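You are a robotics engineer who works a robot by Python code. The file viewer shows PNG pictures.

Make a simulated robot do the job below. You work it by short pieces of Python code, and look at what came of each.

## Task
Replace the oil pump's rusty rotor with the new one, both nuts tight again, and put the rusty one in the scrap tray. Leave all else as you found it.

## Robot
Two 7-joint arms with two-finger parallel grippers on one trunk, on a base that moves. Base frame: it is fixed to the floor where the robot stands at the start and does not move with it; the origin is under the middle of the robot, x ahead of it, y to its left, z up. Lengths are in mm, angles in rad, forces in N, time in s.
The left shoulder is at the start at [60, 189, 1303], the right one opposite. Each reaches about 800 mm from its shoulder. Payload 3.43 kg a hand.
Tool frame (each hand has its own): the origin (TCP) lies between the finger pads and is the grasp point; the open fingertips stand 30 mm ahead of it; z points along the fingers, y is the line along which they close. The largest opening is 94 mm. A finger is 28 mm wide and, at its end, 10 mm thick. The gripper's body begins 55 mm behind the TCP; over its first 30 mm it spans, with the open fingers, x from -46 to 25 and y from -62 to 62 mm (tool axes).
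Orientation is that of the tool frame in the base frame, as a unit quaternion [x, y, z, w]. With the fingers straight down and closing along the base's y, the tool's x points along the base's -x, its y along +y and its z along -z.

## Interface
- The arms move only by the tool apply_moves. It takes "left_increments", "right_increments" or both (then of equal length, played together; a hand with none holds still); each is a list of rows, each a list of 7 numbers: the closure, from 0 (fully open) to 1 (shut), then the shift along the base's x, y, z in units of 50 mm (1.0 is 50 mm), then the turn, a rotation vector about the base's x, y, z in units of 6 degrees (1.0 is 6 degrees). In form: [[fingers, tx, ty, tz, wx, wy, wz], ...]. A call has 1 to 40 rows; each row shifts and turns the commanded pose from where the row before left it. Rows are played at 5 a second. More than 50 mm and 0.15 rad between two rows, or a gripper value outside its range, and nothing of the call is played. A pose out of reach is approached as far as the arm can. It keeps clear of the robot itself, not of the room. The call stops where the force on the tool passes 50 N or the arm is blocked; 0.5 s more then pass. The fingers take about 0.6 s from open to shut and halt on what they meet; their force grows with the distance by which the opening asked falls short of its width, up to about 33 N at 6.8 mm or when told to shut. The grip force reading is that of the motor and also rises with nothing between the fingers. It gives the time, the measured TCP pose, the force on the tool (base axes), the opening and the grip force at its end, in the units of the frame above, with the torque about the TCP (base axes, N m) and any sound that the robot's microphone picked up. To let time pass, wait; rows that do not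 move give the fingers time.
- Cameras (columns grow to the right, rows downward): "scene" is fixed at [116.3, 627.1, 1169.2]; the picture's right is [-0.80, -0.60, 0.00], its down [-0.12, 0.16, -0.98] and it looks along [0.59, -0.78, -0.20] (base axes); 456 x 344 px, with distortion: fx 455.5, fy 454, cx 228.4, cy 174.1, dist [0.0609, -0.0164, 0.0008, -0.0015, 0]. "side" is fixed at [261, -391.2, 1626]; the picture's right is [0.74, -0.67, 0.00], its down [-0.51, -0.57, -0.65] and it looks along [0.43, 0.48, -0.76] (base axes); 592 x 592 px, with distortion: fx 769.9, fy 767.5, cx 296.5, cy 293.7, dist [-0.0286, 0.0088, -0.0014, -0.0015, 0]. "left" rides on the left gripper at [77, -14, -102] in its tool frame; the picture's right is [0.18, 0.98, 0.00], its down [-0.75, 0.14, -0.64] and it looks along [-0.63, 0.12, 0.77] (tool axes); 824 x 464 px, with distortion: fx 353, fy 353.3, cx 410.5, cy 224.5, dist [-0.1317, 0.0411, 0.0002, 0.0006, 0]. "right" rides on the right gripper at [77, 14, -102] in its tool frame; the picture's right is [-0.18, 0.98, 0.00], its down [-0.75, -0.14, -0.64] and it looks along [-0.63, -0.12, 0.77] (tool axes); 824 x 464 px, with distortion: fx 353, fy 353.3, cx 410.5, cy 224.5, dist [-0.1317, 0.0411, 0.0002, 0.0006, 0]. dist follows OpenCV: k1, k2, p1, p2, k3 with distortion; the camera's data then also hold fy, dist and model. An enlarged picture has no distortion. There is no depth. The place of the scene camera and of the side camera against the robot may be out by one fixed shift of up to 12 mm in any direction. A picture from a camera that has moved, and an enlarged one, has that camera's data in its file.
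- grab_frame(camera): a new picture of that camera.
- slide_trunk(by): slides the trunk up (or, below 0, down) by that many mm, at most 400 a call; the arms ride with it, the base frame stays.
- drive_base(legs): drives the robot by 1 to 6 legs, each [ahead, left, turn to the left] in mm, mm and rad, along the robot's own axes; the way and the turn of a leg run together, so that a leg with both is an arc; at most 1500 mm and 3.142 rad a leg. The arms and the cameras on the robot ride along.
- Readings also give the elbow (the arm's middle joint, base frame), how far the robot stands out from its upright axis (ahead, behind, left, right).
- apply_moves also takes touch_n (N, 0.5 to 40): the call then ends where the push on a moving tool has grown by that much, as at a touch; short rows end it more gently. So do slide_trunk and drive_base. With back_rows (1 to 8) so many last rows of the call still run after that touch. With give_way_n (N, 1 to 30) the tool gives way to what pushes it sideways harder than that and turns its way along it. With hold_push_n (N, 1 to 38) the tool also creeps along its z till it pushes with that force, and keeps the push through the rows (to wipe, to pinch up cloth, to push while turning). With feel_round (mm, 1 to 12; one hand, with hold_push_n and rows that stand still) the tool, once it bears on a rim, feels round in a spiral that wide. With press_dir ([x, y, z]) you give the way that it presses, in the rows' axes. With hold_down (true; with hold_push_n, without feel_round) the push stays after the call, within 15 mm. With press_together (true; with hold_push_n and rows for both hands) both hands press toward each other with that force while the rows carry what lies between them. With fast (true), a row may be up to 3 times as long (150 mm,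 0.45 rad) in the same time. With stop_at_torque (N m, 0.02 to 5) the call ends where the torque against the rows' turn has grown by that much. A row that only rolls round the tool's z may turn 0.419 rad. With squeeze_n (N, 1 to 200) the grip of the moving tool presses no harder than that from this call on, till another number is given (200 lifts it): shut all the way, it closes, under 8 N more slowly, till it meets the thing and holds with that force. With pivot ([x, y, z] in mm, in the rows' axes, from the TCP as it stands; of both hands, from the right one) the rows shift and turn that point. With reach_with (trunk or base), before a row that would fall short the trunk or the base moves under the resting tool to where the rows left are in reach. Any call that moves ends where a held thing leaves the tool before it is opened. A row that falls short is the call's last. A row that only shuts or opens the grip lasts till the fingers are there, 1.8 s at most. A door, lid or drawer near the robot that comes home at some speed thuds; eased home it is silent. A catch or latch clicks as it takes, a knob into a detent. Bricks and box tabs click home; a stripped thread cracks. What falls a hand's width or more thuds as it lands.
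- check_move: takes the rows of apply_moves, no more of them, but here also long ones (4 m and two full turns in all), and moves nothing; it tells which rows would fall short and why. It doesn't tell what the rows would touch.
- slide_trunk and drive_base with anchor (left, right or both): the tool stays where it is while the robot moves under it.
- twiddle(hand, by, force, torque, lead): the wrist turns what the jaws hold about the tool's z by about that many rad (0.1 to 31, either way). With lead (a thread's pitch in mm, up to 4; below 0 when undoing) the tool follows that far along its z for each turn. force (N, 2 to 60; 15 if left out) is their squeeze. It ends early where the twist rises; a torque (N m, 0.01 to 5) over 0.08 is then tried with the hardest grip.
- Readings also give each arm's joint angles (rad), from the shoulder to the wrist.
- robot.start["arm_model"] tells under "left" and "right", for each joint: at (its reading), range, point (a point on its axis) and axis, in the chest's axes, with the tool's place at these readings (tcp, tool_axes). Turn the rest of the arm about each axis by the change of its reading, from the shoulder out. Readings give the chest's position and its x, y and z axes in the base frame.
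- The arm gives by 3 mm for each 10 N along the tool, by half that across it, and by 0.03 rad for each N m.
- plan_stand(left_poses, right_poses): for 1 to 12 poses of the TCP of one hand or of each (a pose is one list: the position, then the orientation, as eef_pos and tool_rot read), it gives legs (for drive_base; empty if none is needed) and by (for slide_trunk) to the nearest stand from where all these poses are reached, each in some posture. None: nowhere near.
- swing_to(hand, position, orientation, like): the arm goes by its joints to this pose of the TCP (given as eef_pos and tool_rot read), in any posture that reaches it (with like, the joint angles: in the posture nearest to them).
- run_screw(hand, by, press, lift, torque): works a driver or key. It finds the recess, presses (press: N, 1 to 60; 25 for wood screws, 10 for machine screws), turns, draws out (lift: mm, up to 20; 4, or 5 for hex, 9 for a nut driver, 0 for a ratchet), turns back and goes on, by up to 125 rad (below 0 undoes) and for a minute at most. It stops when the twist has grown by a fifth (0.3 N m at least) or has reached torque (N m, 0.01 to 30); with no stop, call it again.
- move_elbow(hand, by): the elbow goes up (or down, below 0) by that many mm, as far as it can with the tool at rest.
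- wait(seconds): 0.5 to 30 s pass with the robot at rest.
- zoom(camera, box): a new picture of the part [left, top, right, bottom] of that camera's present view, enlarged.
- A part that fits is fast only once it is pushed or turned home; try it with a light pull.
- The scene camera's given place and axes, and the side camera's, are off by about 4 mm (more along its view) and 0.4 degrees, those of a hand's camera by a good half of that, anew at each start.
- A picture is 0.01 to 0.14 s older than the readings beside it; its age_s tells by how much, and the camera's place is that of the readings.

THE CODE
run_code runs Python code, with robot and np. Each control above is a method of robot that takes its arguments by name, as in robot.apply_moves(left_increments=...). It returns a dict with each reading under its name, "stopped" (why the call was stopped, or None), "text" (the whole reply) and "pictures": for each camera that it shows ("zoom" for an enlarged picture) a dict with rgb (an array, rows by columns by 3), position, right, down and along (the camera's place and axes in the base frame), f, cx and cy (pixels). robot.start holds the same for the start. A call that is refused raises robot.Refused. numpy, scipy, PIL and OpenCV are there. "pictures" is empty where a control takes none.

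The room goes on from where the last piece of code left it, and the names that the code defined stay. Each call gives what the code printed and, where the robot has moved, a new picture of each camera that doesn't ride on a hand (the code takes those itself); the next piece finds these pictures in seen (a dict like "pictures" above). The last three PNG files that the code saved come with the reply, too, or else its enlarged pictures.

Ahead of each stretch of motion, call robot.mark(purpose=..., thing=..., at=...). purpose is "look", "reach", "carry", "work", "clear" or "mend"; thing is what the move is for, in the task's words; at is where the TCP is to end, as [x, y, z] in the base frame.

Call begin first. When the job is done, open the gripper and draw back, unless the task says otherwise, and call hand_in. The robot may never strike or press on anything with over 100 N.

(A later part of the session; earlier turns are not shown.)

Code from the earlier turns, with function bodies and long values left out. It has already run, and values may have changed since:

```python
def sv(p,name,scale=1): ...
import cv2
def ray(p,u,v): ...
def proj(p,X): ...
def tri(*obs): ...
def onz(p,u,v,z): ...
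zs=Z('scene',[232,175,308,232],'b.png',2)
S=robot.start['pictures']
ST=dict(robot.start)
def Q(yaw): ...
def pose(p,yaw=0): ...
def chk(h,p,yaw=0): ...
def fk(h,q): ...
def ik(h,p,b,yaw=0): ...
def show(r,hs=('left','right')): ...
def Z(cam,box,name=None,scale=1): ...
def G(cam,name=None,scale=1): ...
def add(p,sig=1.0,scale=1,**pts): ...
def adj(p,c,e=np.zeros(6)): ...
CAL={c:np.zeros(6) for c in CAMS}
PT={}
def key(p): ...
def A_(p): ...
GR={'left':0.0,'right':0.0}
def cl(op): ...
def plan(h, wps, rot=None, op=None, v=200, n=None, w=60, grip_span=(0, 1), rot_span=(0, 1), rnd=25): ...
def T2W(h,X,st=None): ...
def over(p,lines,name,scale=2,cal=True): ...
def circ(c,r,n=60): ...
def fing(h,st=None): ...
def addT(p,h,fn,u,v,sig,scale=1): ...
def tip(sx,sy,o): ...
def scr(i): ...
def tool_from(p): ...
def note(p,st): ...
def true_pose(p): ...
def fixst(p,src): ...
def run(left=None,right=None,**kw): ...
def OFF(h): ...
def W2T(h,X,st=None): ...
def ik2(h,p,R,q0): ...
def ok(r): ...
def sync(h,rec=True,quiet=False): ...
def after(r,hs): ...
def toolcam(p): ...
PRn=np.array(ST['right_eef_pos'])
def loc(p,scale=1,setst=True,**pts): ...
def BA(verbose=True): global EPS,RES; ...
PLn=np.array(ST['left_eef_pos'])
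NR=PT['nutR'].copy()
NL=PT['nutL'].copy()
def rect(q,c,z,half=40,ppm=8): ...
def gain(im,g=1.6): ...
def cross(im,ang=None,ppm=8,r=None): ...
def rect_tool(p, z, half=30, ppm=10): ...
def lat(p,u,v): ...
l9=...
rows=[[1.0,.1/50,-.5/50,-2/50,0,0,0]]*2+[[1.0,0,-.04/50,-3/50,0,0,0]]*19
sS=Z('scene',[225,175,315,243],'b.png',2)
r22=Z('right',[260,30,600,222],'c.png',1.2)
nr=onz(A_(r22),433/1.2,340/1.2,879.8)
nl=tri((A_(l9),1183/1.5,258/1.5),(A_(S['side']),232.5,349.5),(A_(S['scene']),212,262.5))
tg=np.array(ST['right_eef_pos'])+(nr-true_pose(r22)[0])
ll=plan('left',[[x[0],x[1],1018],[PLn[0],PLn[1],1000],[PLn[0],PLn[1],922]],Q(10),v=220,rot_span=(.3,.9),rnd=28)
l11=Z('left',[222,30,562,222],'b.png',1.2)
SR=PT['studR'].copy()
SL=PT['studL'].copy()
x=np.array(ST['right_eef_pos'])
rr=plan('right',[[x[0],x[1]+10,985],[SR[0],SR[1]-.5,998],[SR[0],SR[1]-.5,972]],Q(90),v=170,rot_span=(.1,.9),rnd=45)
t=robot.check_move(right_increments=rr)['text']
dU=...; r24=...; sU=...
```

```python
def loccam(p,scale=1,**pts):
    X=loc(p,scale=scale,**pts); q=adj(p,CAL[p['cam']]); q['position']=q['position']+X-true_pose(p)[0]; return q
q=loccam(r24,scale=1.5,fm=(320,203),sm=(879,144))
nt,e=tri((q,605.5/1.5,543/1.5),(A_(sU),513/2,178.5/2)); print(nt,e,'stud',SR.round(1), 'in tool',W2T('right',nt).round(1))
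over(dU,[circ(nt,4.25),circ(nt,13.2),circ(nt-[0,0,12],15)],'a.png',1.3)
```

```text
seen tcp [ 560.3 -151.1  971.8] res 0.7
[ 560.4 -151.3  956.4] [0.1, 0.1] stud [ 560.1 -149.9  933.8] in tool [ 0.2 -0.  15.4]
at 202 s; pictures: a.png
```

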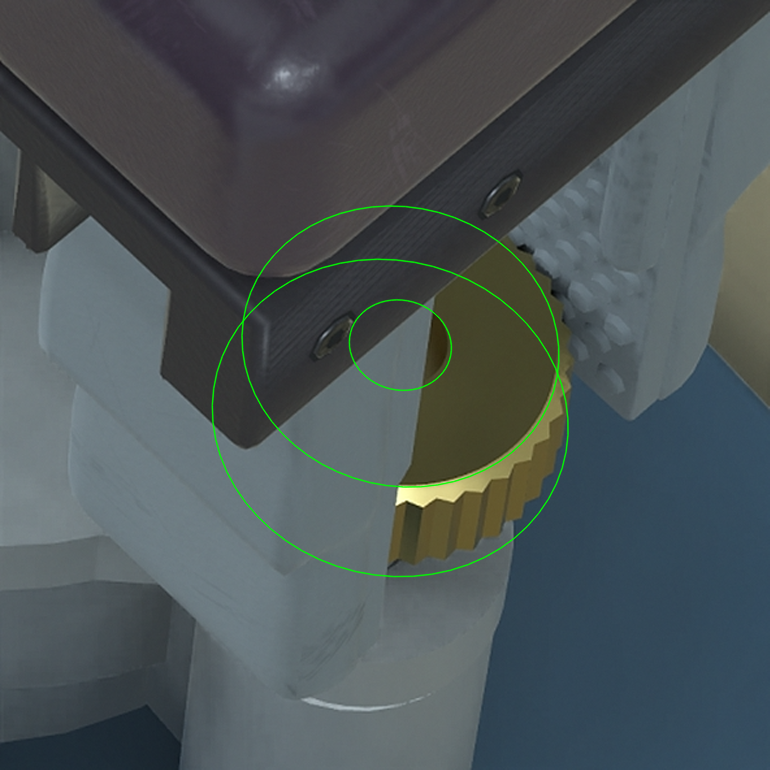

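```python
d=SR-nt
rows=[[1.0,float(d[0])/50,float(d[1])/50,-1.5/50,0,0,0]]+[[1.0,0,0,-1.5/50,0,0,0]]*9
r=run(right=rows,touch_n=4)
r25=Z('right',[230,20,600,228],'a.png',1.5); sV=Z('scene',[250,180,310,225]); over(sV,[circ([SR[0],SR[1],946],4.25)],'b.png',2)
```

```text
t: 204.3 | right_eef_pos: [559.5, -151.7, 961.5] | right_tool_rot: [0.708, -0.706, 0.002, -0.002] | right_ft_force: [1.3, 0.2, -0.7] | right_wrist_torque: [0.0, -0.01, 0.03] | right_opening: 28.9 | right_grasp_force: 33.3 | right_joint angles: [-0.23, 0.405, 1.089, 1.496, -0.014, 0.145, -1.328] | right joints allow a turn about the tool's z of: [4.363, -4.538] | robot x, y, heading: [206.6, -29.9, -0.004] | chest position: [208.4, -31.2, 1306.1] | stopped in row 9 (right hand): the force on the tool changed by as much as was asked; the commanded pose now lies on the row's line, as far along as the tool got
   right tcp [ 560.  -150.9  962.3] z-dir [ 0.0049 -0.0005] yaw 90.2
at 204 s; pictures: scene, side, a.png, b.png
```

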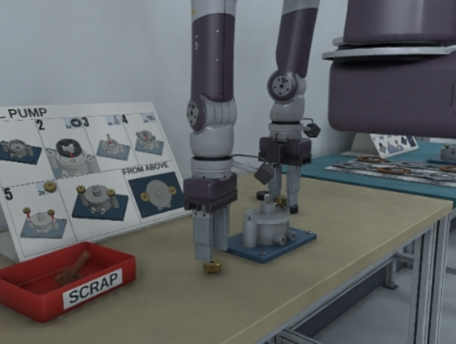

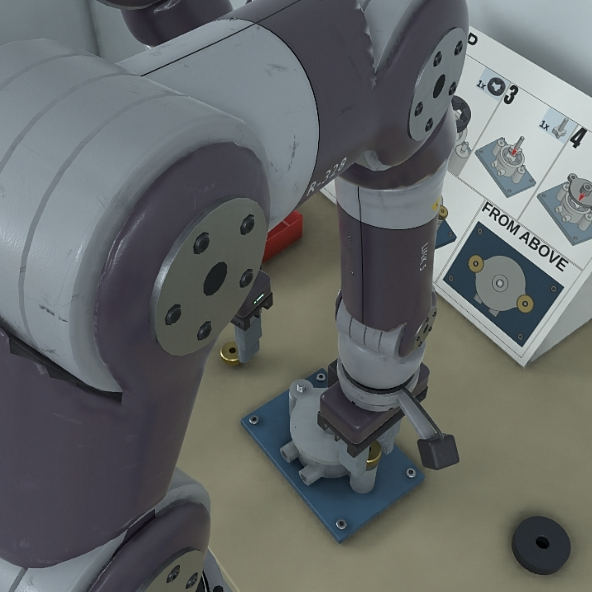

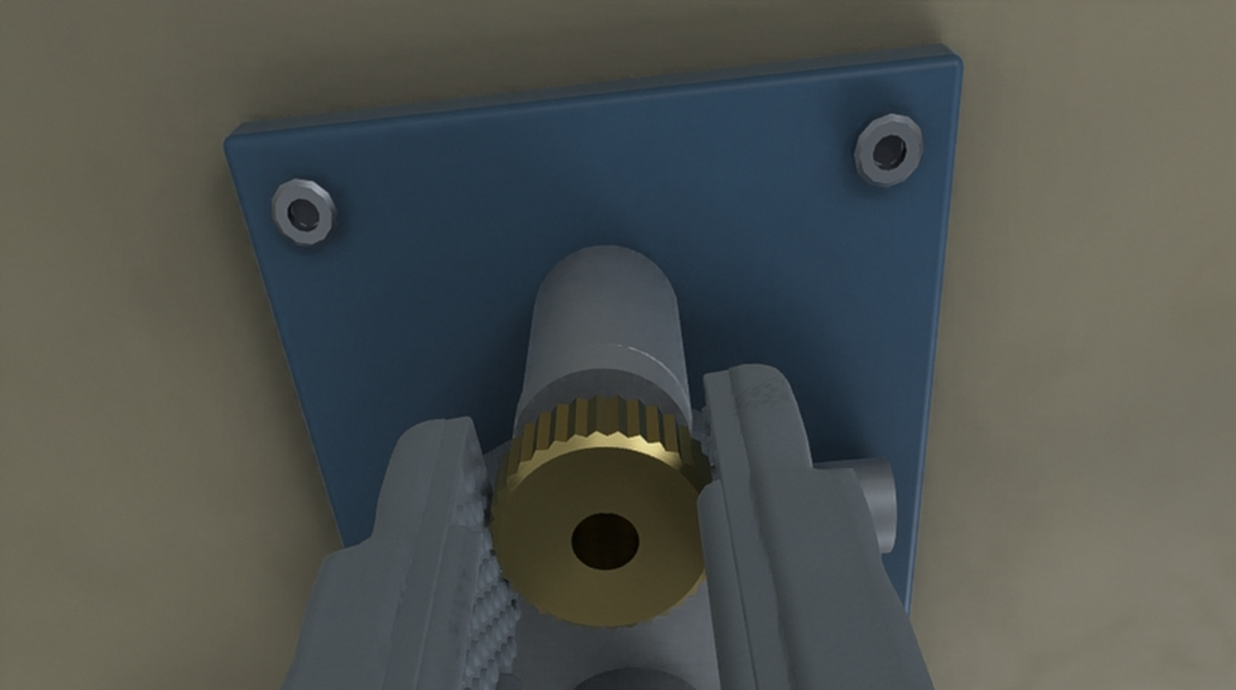

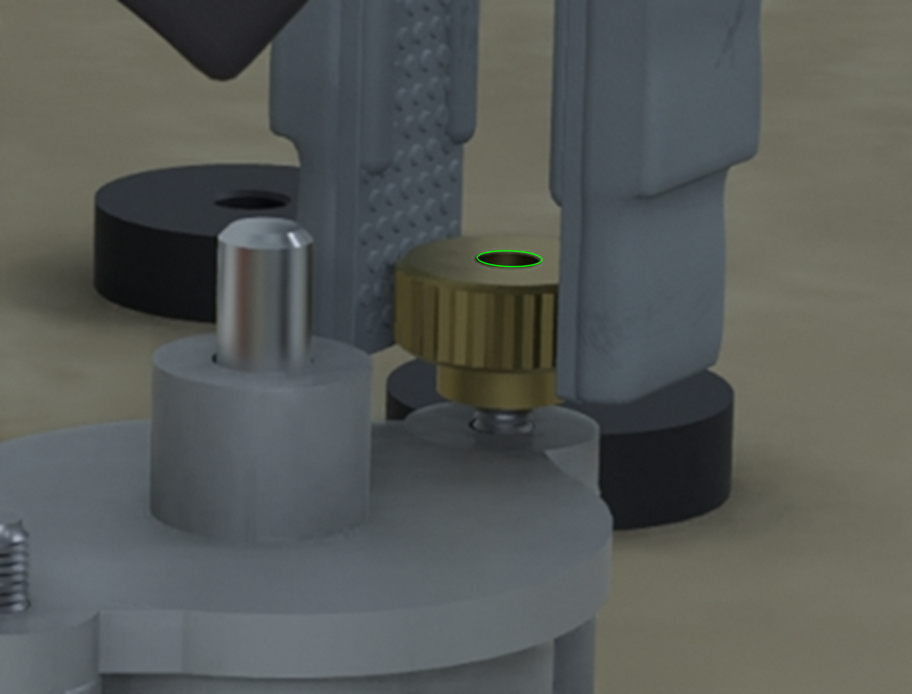

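```python
robot.mark(purpose='work',thing='right nut of the oil pump',at=[float(SR[0]),float(SR[1]),956.5])
r=robot.twiddle(hand='right',by=31,force=33,torque=0.6,lead=1.25); after(r,['right'])
r26=Z('right',[230,20,600,228],'a.png',1.5); sW=Z('scene',[250,180,310,225]); over(sW,[circ(NR,4.25),circ(NR-[0,0,18],9)],'b.png',2)
dW=Z('side',[335,425,400,490]); over(dW,[circ(NR,4.25)],'c.png',1.3)
```

```text
t: 262.1 | right_eef_pos: [560.4, -149.6, 956.6] | right_tool_rot: [-0.207, 0.978, -0.001, 0.0] | right_ft_force: [1.0, 0.9, 0.4] | right_mean force: [-0.17, -0.24, -0.46] | right_wrist_torque: [0.0, 0.02, 0.01] | right_opening: 45.1 | right_grasp_force: 0.1 | right_joint angles: [-0.234, 0.757, 0.527, 1.88, 0.178, -0.023, -0.361] | robot x, y, heading: [206.6, -29.9, -0.004] | chest position: [208.1, -31.0, 1306.1] | fingers rolled: 26.058 | strokes: 11 | stopped: it turns too hard, or the strokes slip, at about 0.51 N m
   right tcp [ 560.2 -149.4  956.9] z-dir [-0.0001 -0.0041] yaw 23.8
at 262 s; pictures: scene, side, a.png, b.png, c.png
```

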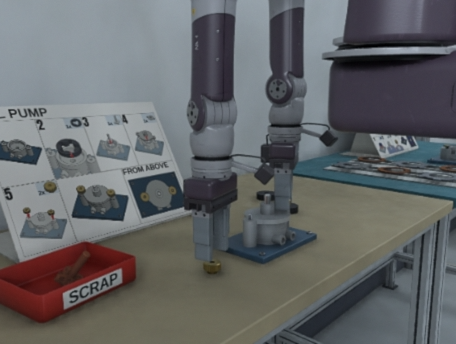

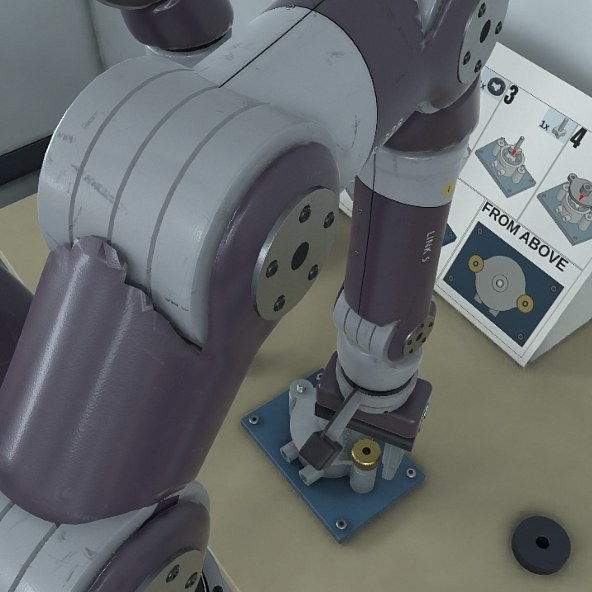

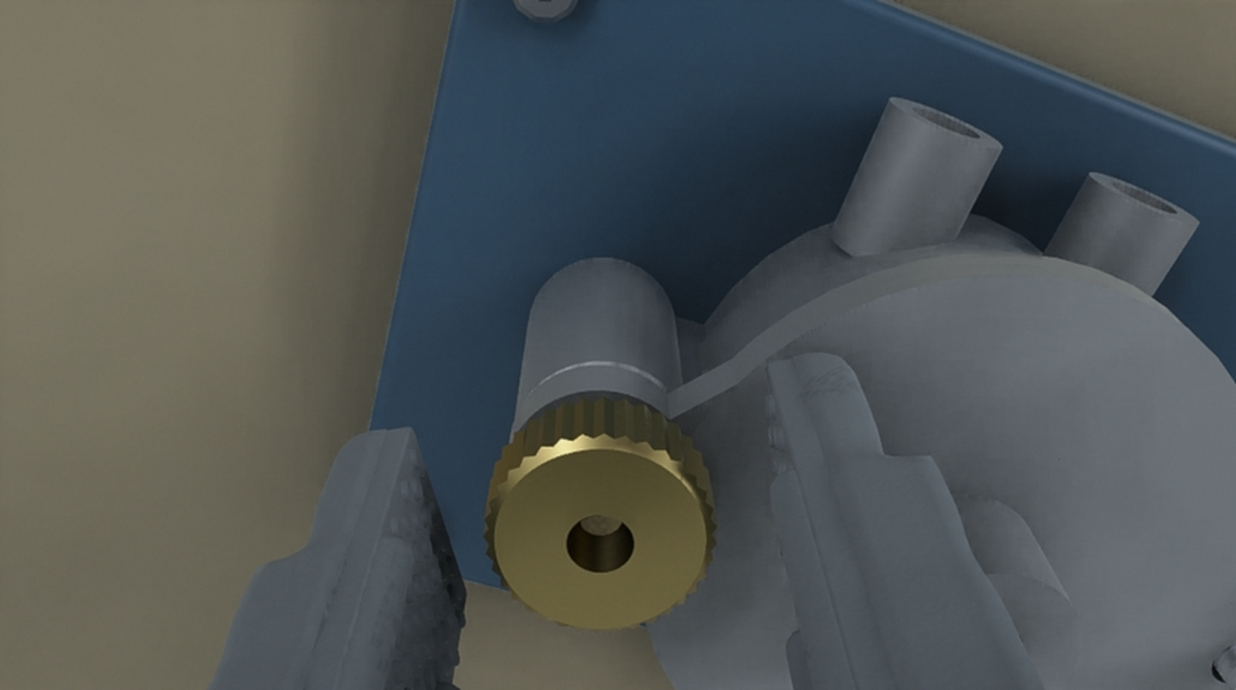

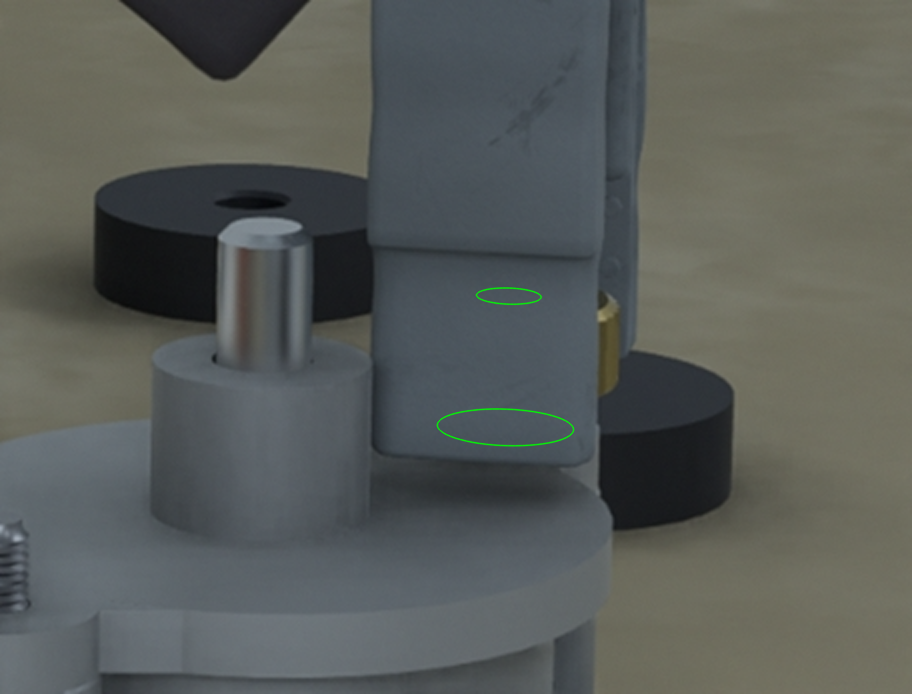

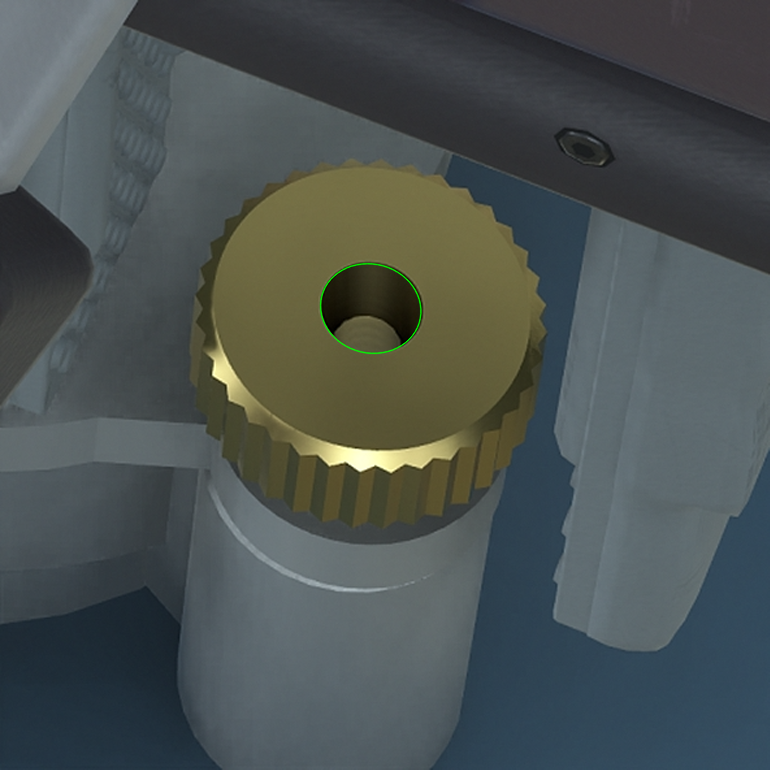

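```python
l12=Z('left',[222,30,562,222])
sh=cv2.phaseCorrelate(l11['rgb'][200:400,370:560,0].astype(float),l12['rgb'][200:400,370:560,0].astype(float))[0]; print(sh)
tp=true_pose(l12)[0]
nl=onz(A_(l12),556.5/1.2+sh[0],376.5/1.2+sh[1],878.8+tp[2]-ST['left_eef_pos'][2])
tg=np.array(ST['left_eef_pos'])+(nl-tp); tg[2]=894.6; print(nl,tg)
assert np.linalg.norm(tg-PLn)<4
x=np.array(ST['right_eef_pos'])
robot.mark(purpose='clear',thing='right nut of the oil pump',at=[530,-320,1060])
rr=plan('right',[[x[0],x[1]-1,1020],[530,-320,1060]],Q(10),v=220,rot_span=(.3,1),rnd=40)
ll=[[GR['left'],0,0,0,0,0,0]]*4+plan('left',[tg],Q(10),v=50)
t=robot.check_move(right_increments=rr)['text']; print(len(rr),t)
GR['right']=cl(45)
for w in rr: w[0]=cl(45)
if t.startswith('every'):
    ok(run(left=ll,right=rr))
    l13=Z('left',[222,70,562,262],'a.png',1.2); sX=Z('scene',[238,180,314,237],'b.png',2)
```

```text
(-2.7969907060870867, -1.6251795137969935)
[566.6  74.9 878.2] [565.70587911  74.85083595 894.6       ]
9 every row is in reach
t: 265.1 | left_eef_pos: [565.3, 73.8, 894.1] | left_tool_rot: [-0.089, 0.996, 0.001, 0.002] | left_ft_force: [-0.1, -0.1, -0.3] | left_wrist_torque: [-0.01, -0.01, -0.04] | left_opening: 44.7 | left_grasp_force: 0.0 | left_joint angles: [-0.279, 0.777, 0.915, 1.421, -0.15, 0.026, 0.606] | right_eef_pos: [531.0, -321.0, 1058.5] | right_tool_rot: [-0.092, 0.996, 0.001, 0.002] | right_ft_force: [0.4, -0.1, 0.6] | right_wrist_torque: [0.0, -0.01, -0.04] | right_opening: 45.1 | right_grasp_force: 0.1 | right_joint angles: [0.37, 0.572, 0.211, 2.271, 0.047, 0.082, -0.604] | left joints allow a turn about the tool's z of: [6.283, -5.411] | right joints allow a turn about the tool's z of: [3.665, -2.443] | robot x, y, heading: [206.6, -29.9, -0.004] | chest position: [208.9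, -31.4, 1311.2]
   left tcp [565.5  73.9 894.6] z-dir [0.0039 0.002 ] yaw 10.2
   right tcp [ 530.9 -320.  1059.3] z-dir [0.0055 0.0032] yaw 10.6
at 265 s; pictures: scene, side, a.png, b.png
```

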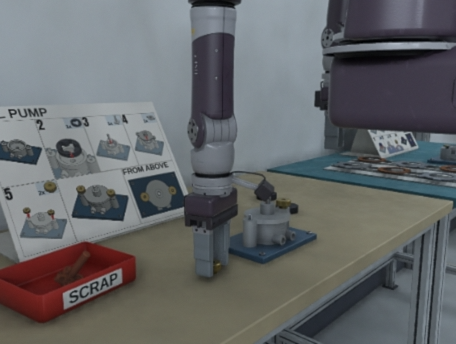

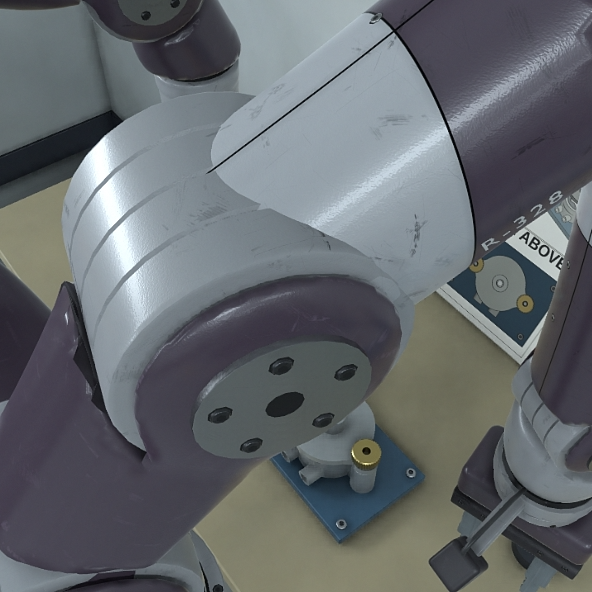

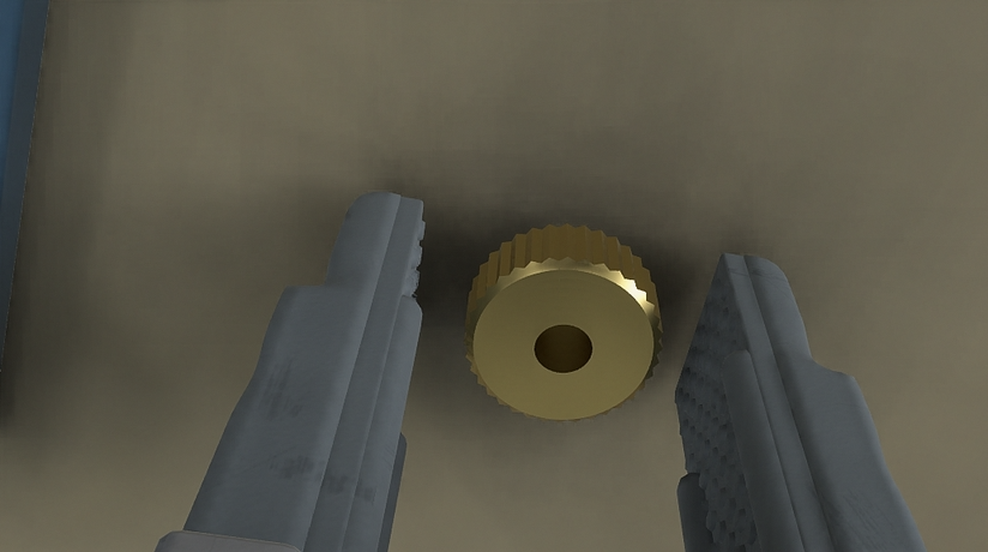

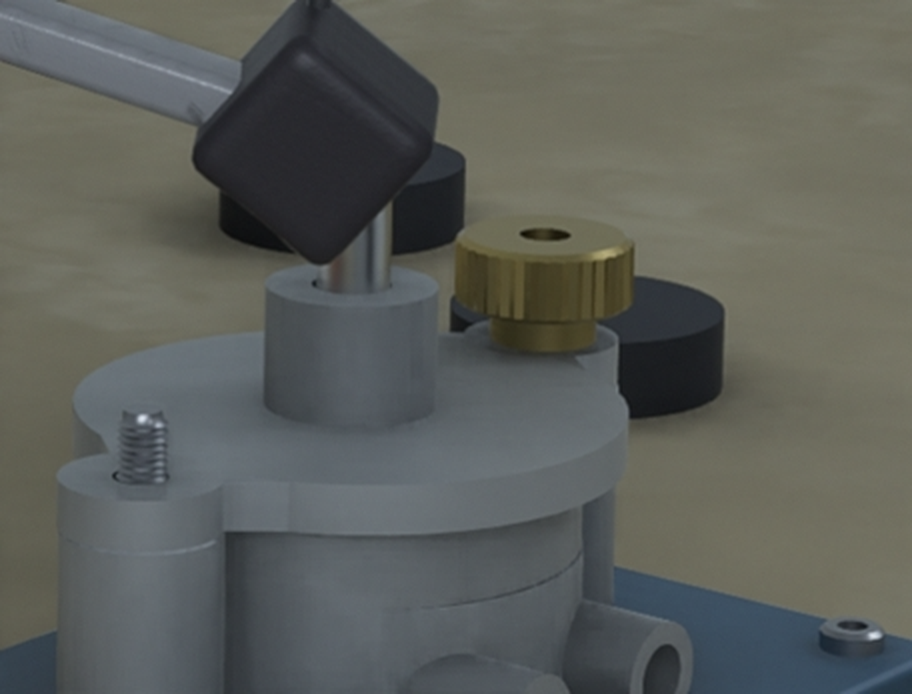

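```python
robot.mark(purpose='reach',thing='left nut of the oil pump',at=[float(v) for v in ST['left_eef_pos']])
ok(run(left=[[1.0,0,0,0,0,0,0]]))
robot.mark(purpose='carry',thing='left nut of the oil pump',at=[float(SL[0]),float(SL[1]),961.5])
x=np.array(ST['left_eef_pos'])
ll=plan('left',[[x[0],x[1]-10,985],[SL[0],SL[1],998],[SL[0],SL[1],972.5]],Q(-35),v=170,rot_span=(.1,.9),rnd=45)
t=robot.check_move(left_increments=ll)['text']; print(len(ll),t)
if t.startswith('every'):
    ok(run(left=ll))
    l14=Z('left',[130,0,610,270],'a.png',1.5); sY=Z('scene',[222,187,282,232],'b.png',2)
```

```text
t: 265.9 | left_eef_pos: [565.3, 73.7, 893.9] | left_tool_rot: [-0.089, 0.996, 0.002, 0.002] | left_ft_force: [0.0, 0.1, 1.3] | left_mean force: [0.08, -0.19, 0.21] | left_wrist_torque: [0.04, 0.01, 0.01] | left_opening: 28.7 | left_grasp_force: 32.5 | left_joint angles: [-0.279, 0.775, 0.918, 1.415, -0.152, 0.03, 0.609] | left joints allow a turn about the tool's z of: [6.283, -5.411] | robot x, y, heading: [206.6, -29.9, -0.004] | chest position: [208.9, -31.5, 1311.2]
   left tcp [565.5  73.8 894.4] z-dir [0.0025 0.0032] yaw 10.2
12 every row is in reach
t: 268.6 | left_eef_pos: [567.5, -43.6, 972.4] | left_tool_rot: [0.303, 0.953, 0.0, -0.001] | left_ft_force: [0.5, 0.4, -0.9] | left_wrist_torque: [0.05, -0.02, 0.01] | left_opening: 28.7 | left_grasp_force: 33.4 | left_joint angles: [-0.592, 0.635, 0.745, 1.494, 0.0, 0.267, -0.024] | left joints allow a turn about the tool's z of: [2.967, -2.967] | robot x, y, heading: [206.6, -29.9, -0.004] | chest position: [206.9, -31.6, 1306.0]
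   left tcp [568.8 -43.7 973.1] z-dir [0.0004 0.0012] yaw -35.3
at 269 s; pictures: scene, side, a.png, b.png
```

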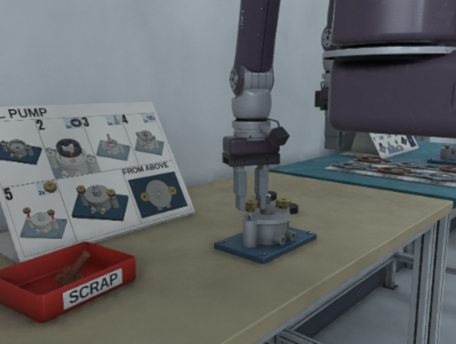

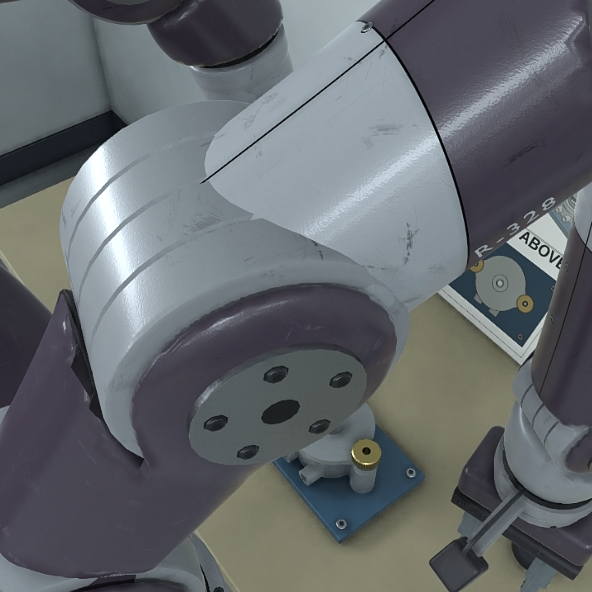

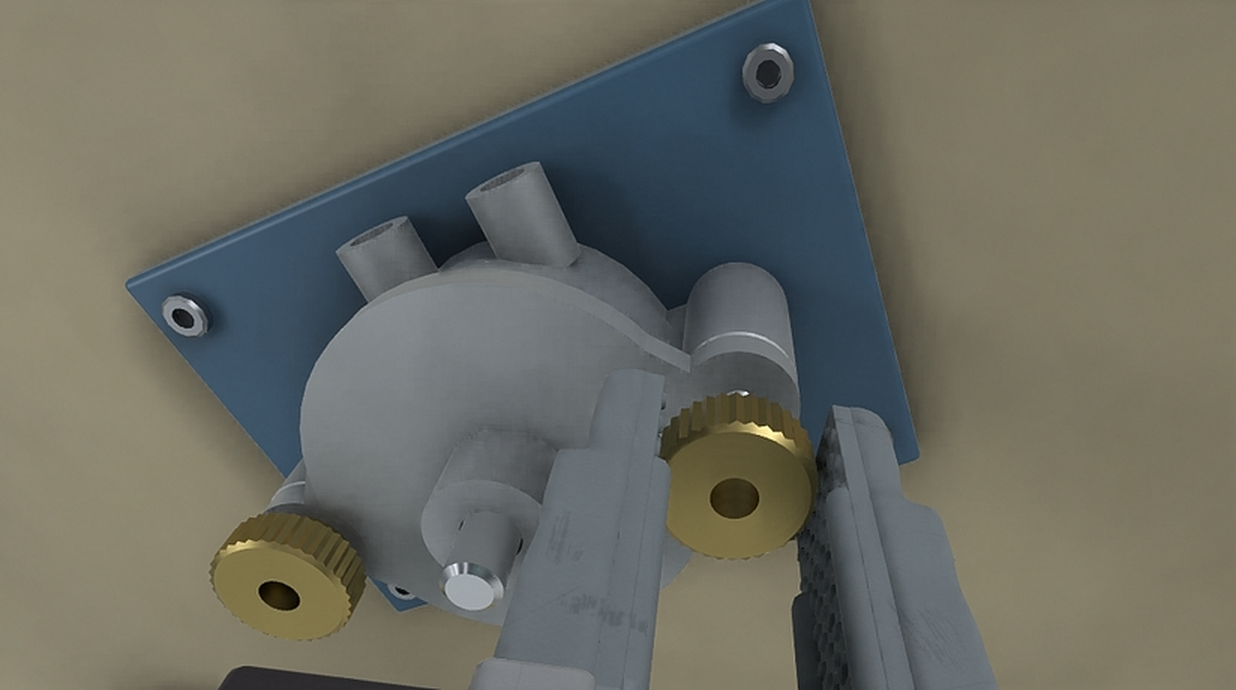

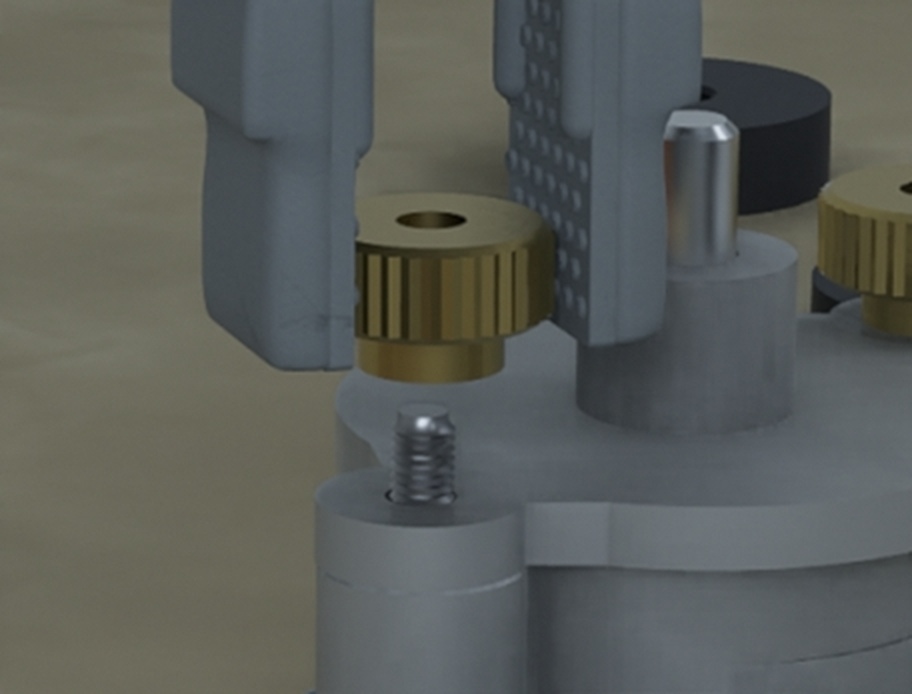

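```python
q=loccam(l14,scale=1.5,sp=(768.5,73.5),sm=(183,318),nutR=(279.5,595))
nt,e=tri((q,735/1.5,498/1.5),(A_(sY),431.5/2,220/2)); print(nt,e,'stud',SL.round(1), 'in tool',W2T('left',nt).round(1))
d=SL-nt; assert np.linalg.norm(d[:2])<3
rows=[[1.0,float(d[0])/50,float(d[1])/50,-1.5/50,0,0,0]]+[[1.0,0,0,-1.5/50,0,0,0]]*10
r=run(left=rows,touch_n=4)
l15=Z('left',[130,0,610,270],'a.png',1.5); sZ=Z('scene',[222,187,282,232]); over(sZ,[circ([SL[0],SL[1],946],4.25)],'b.png',2)
```

```text
seen tcp [567.9 -43.2 973.7] res 2.8
[568.4 -43.2 957.7] [0.2, 0.2] stud [569.2 -42.8 933.8] in tool [-0.4  0.3 16. ]
t: 270.9 | left_eef_pos: [567.6, -42.6, 961.9] | left_tool_rot: [0.303, 0.953, 0.0, -0.001] | left_ft_force: [-0.9, -1.4, -1.0] | left_wrist_torque: [-0.01, -0.03, 0.02] | left_opening: 28.7 | left_grasp_force: 33.0 | left_joint angles: [-0.588, 0.668, 0.75, 1.473, 0.0, 0.248, -0.028] | left joints allow a turn about the tool's z of: [2.967, -2.967] | robot x, y, heading: [206.6, -29.9, -0.004] | chest position: [206.8, -32.0, 1306.0] | stopped in row 9 (left hand): the force on the tool changed by as much as was asked; the commanded pose now lies on the row's line, as far along as the tool got
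   left tcp [568.7 -43.2 962.1] z-dir [ 0.0003 -0.0006] yaw -35.3
at 271 s; pictures: scene, side, a.png, b.png
```

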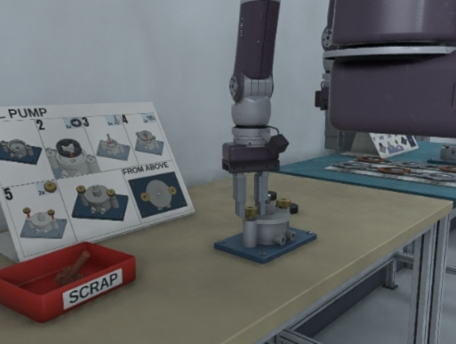

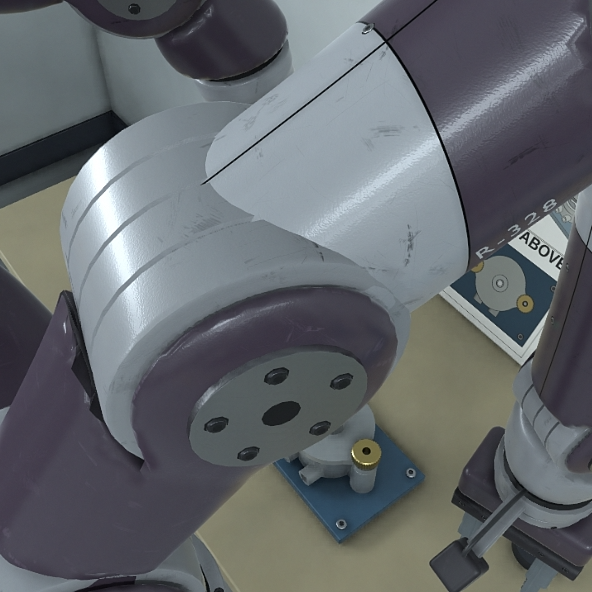

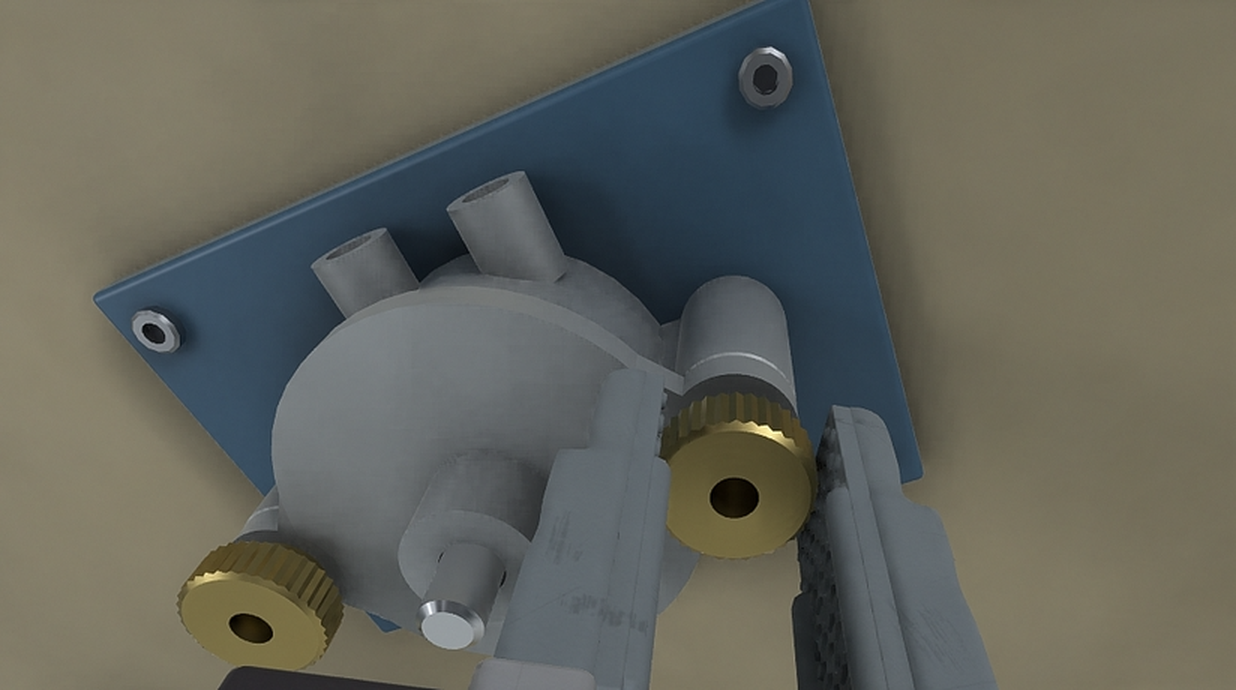

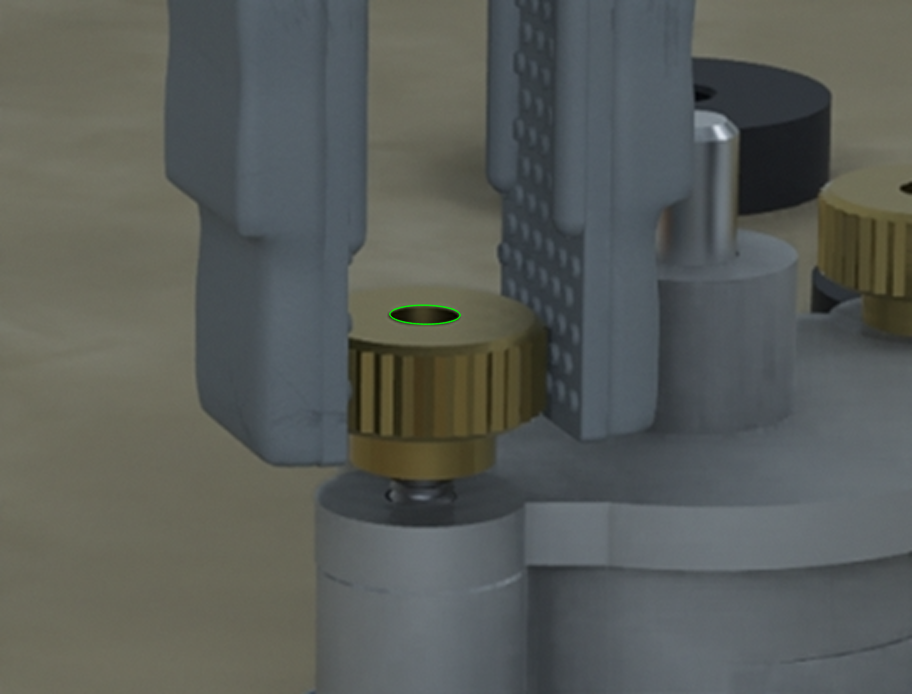

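```python
robot.mark(purpose='work',thing='left nut of the oil pump',at=[float(SL[0]),float(SL[1]),957])
r=robot.twiddle(hand='left',by=31,force=33,torque=0.6,lead=1.25); after(r,['left'])
l16=Z('left',[130,0,610,270],'a.png',1.5); s30=Z('scene',[222,187,282,232]); over(s30,[circ(NL,4.25)],'b.png',2)
```

```text
t: 329.3 | left_eef_pos: [569.9, -43.1, 957.2] | left_tool_rot: [0.217, 0.976, 0.002, -0.007] | left_ft_force: [-0.5, -0.7, 0.5] | left_mean force: [-0.42, 0.05, -0.13] | left_wrist_torque: [0.0, -0.02, 0.02] | left_opening: 43.8 | left_grasp_force: 0.0 | left_joint angles: [-0.585, 0.747, 0.637, 1.527, 0.007, 0.244, 0.14] | robot x, y, heading: [206.6, -29.9, -0.004] | chest position: [206.8, -31.9, 1306.0] | fingers rolled: 25.534 | strokes: 11 | stopped: it turns too hard, or the strokes slip, at about 0.46 N m
   left tcp [570.4 -43.3 957.5] z-dir [-0.0134  0.0073] yaw -25.1
at 329 s; pictures: scene, side, a.png, b.png
```

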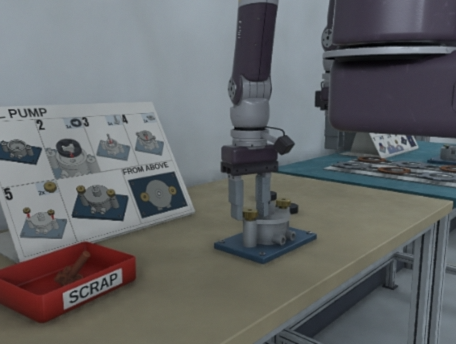

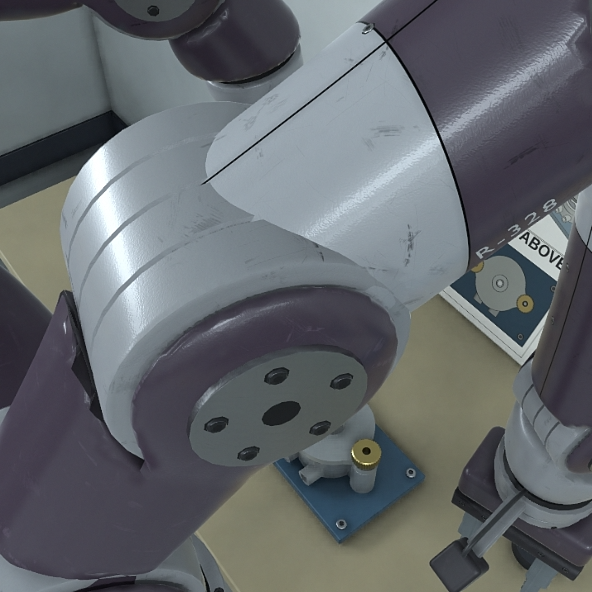

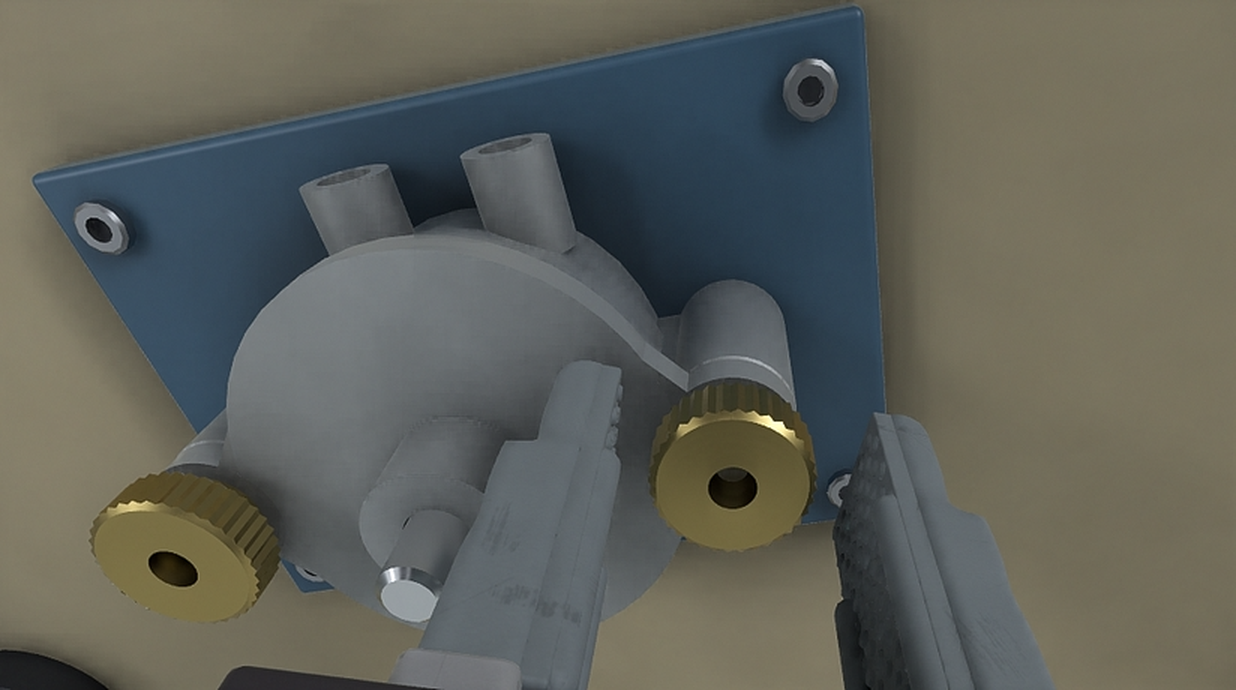

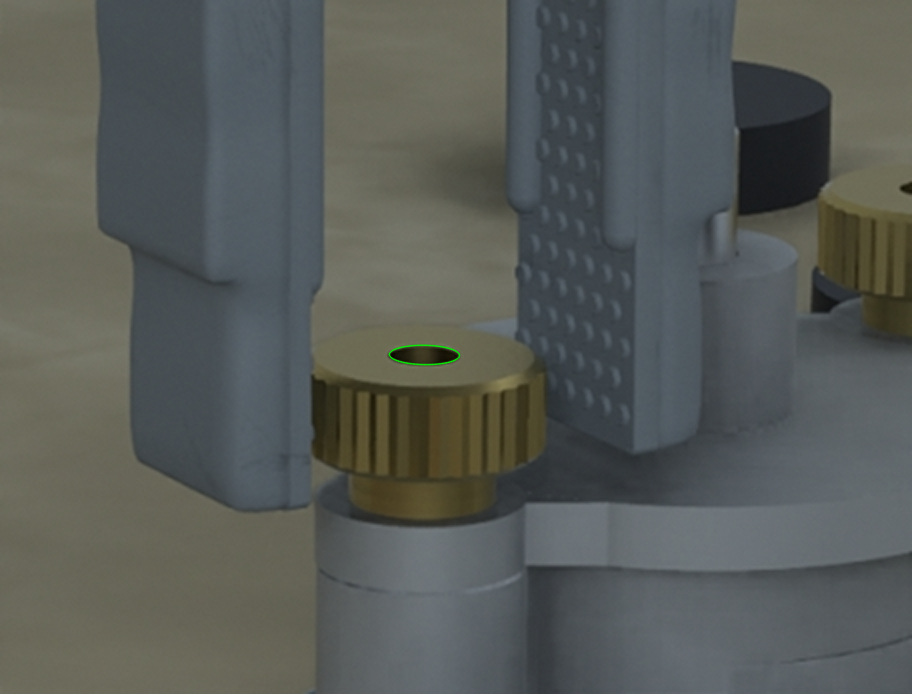

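```python
x=np.array(ST['left_eef_pos']); GR['left']=cl(44)
robot.mark(purpose='clear',thing='left nut of the oil pump',at=[545,110,1065])
ll=plan('left',[[x[0],x[1]+1,1025],[545,110,1065]],Q(-10),op=94,v=220,rot_span=(.3,1),grip_span=(.45,1),rnd=40)
ok(run(left=ll))
e1=Z('scene',[232,175,308,232]); sv(np.hstack([zs['rgb'],e1['rgb']]),'a.png',1.7)
Z('scene',[0,200,180,335],'b.png',2); G('right','c.png',1.2)
```

```text
t: 331.3 | left_eef_pos: [545.7, 110.3, 1064.6] | left_tool_rot: [0.086, 0.996, -0.001, 0.003] | left_ft_force: [0.7, 0.1, -0.3] | left_wrist_torque: [0.02, 0.01, 0.01] | left_opening: 93.8 | left_grasp_force: 0.0 | left_joint angles: [-0.171, 0.25, 0.686, 1.986, 0.009, 0.215, -0.012] | left joints allow a turn about the tool's z of: [2.967, -2.967] | robot x, y, heading: [206.6, -29.9, -0.004] | chest position: [206.5, -31.2, 1306.0]
   left tcp [ 546.6  110.2 1064.9] z-dir [ 0.0063 -0.0025] yaw -9.9
at 331 s; pictures: scene, side, a.png, b.png, c.png
```

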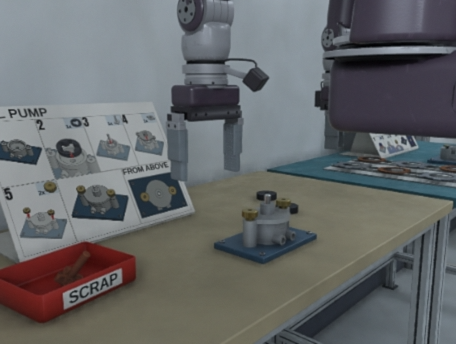

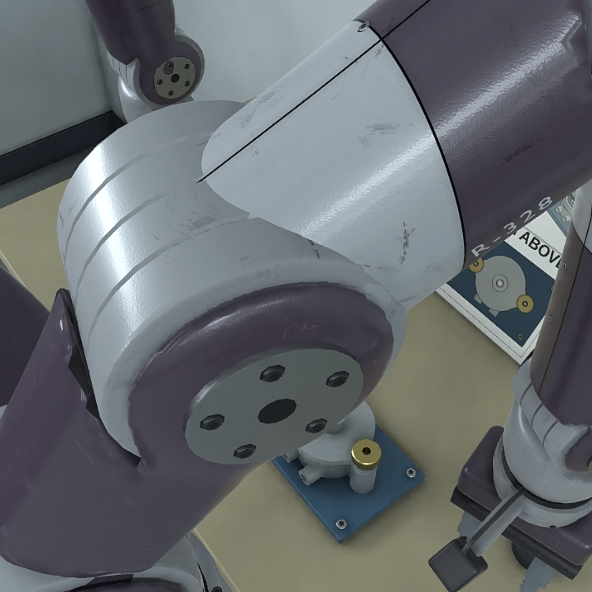

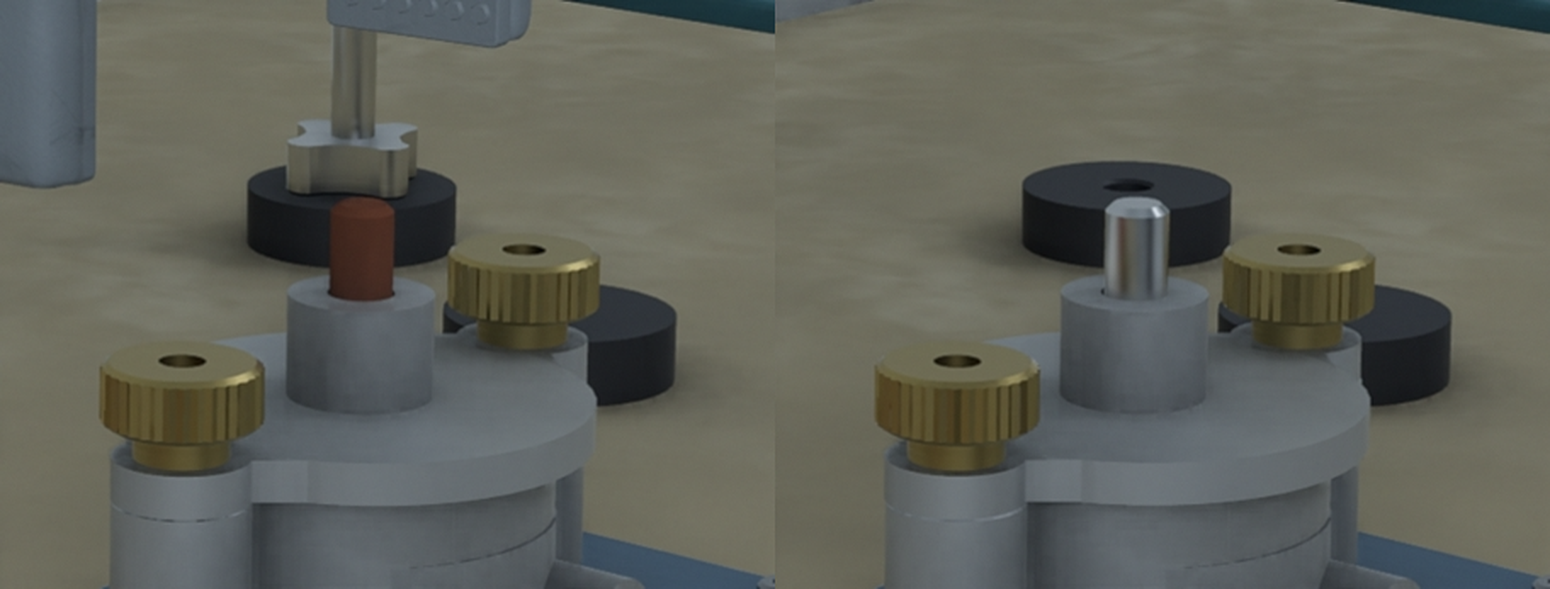

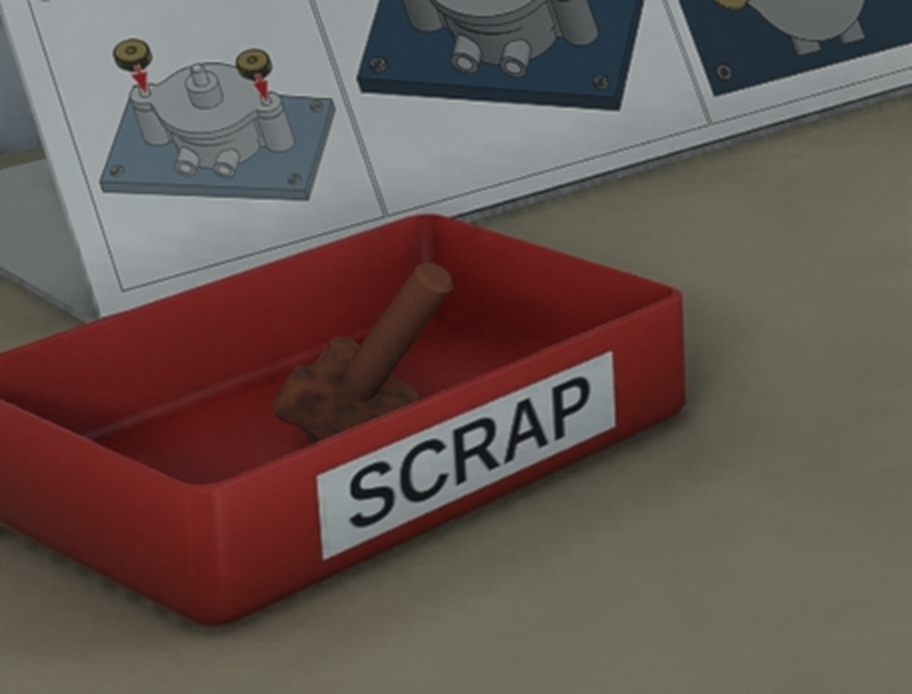

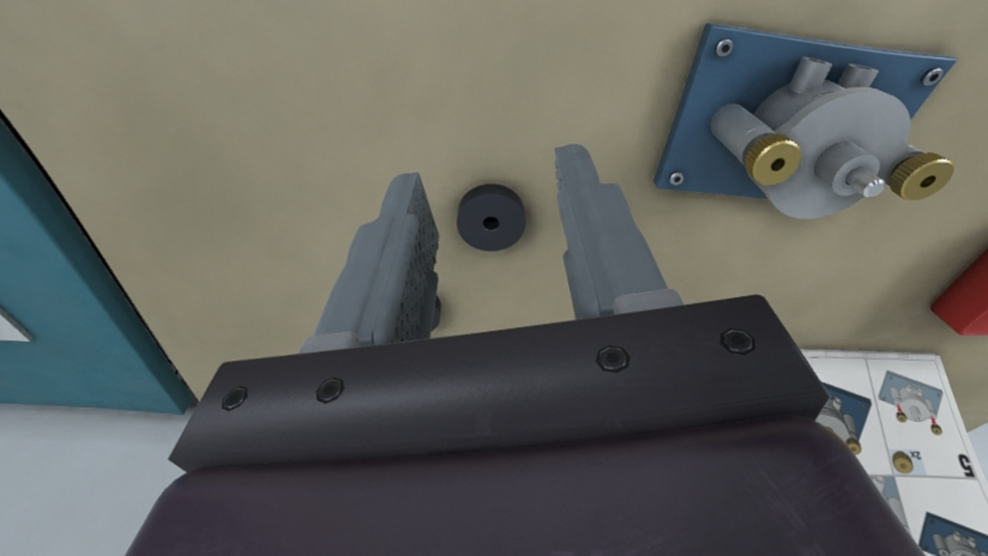

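Request:
hand_in()

```text
Handed in.
```

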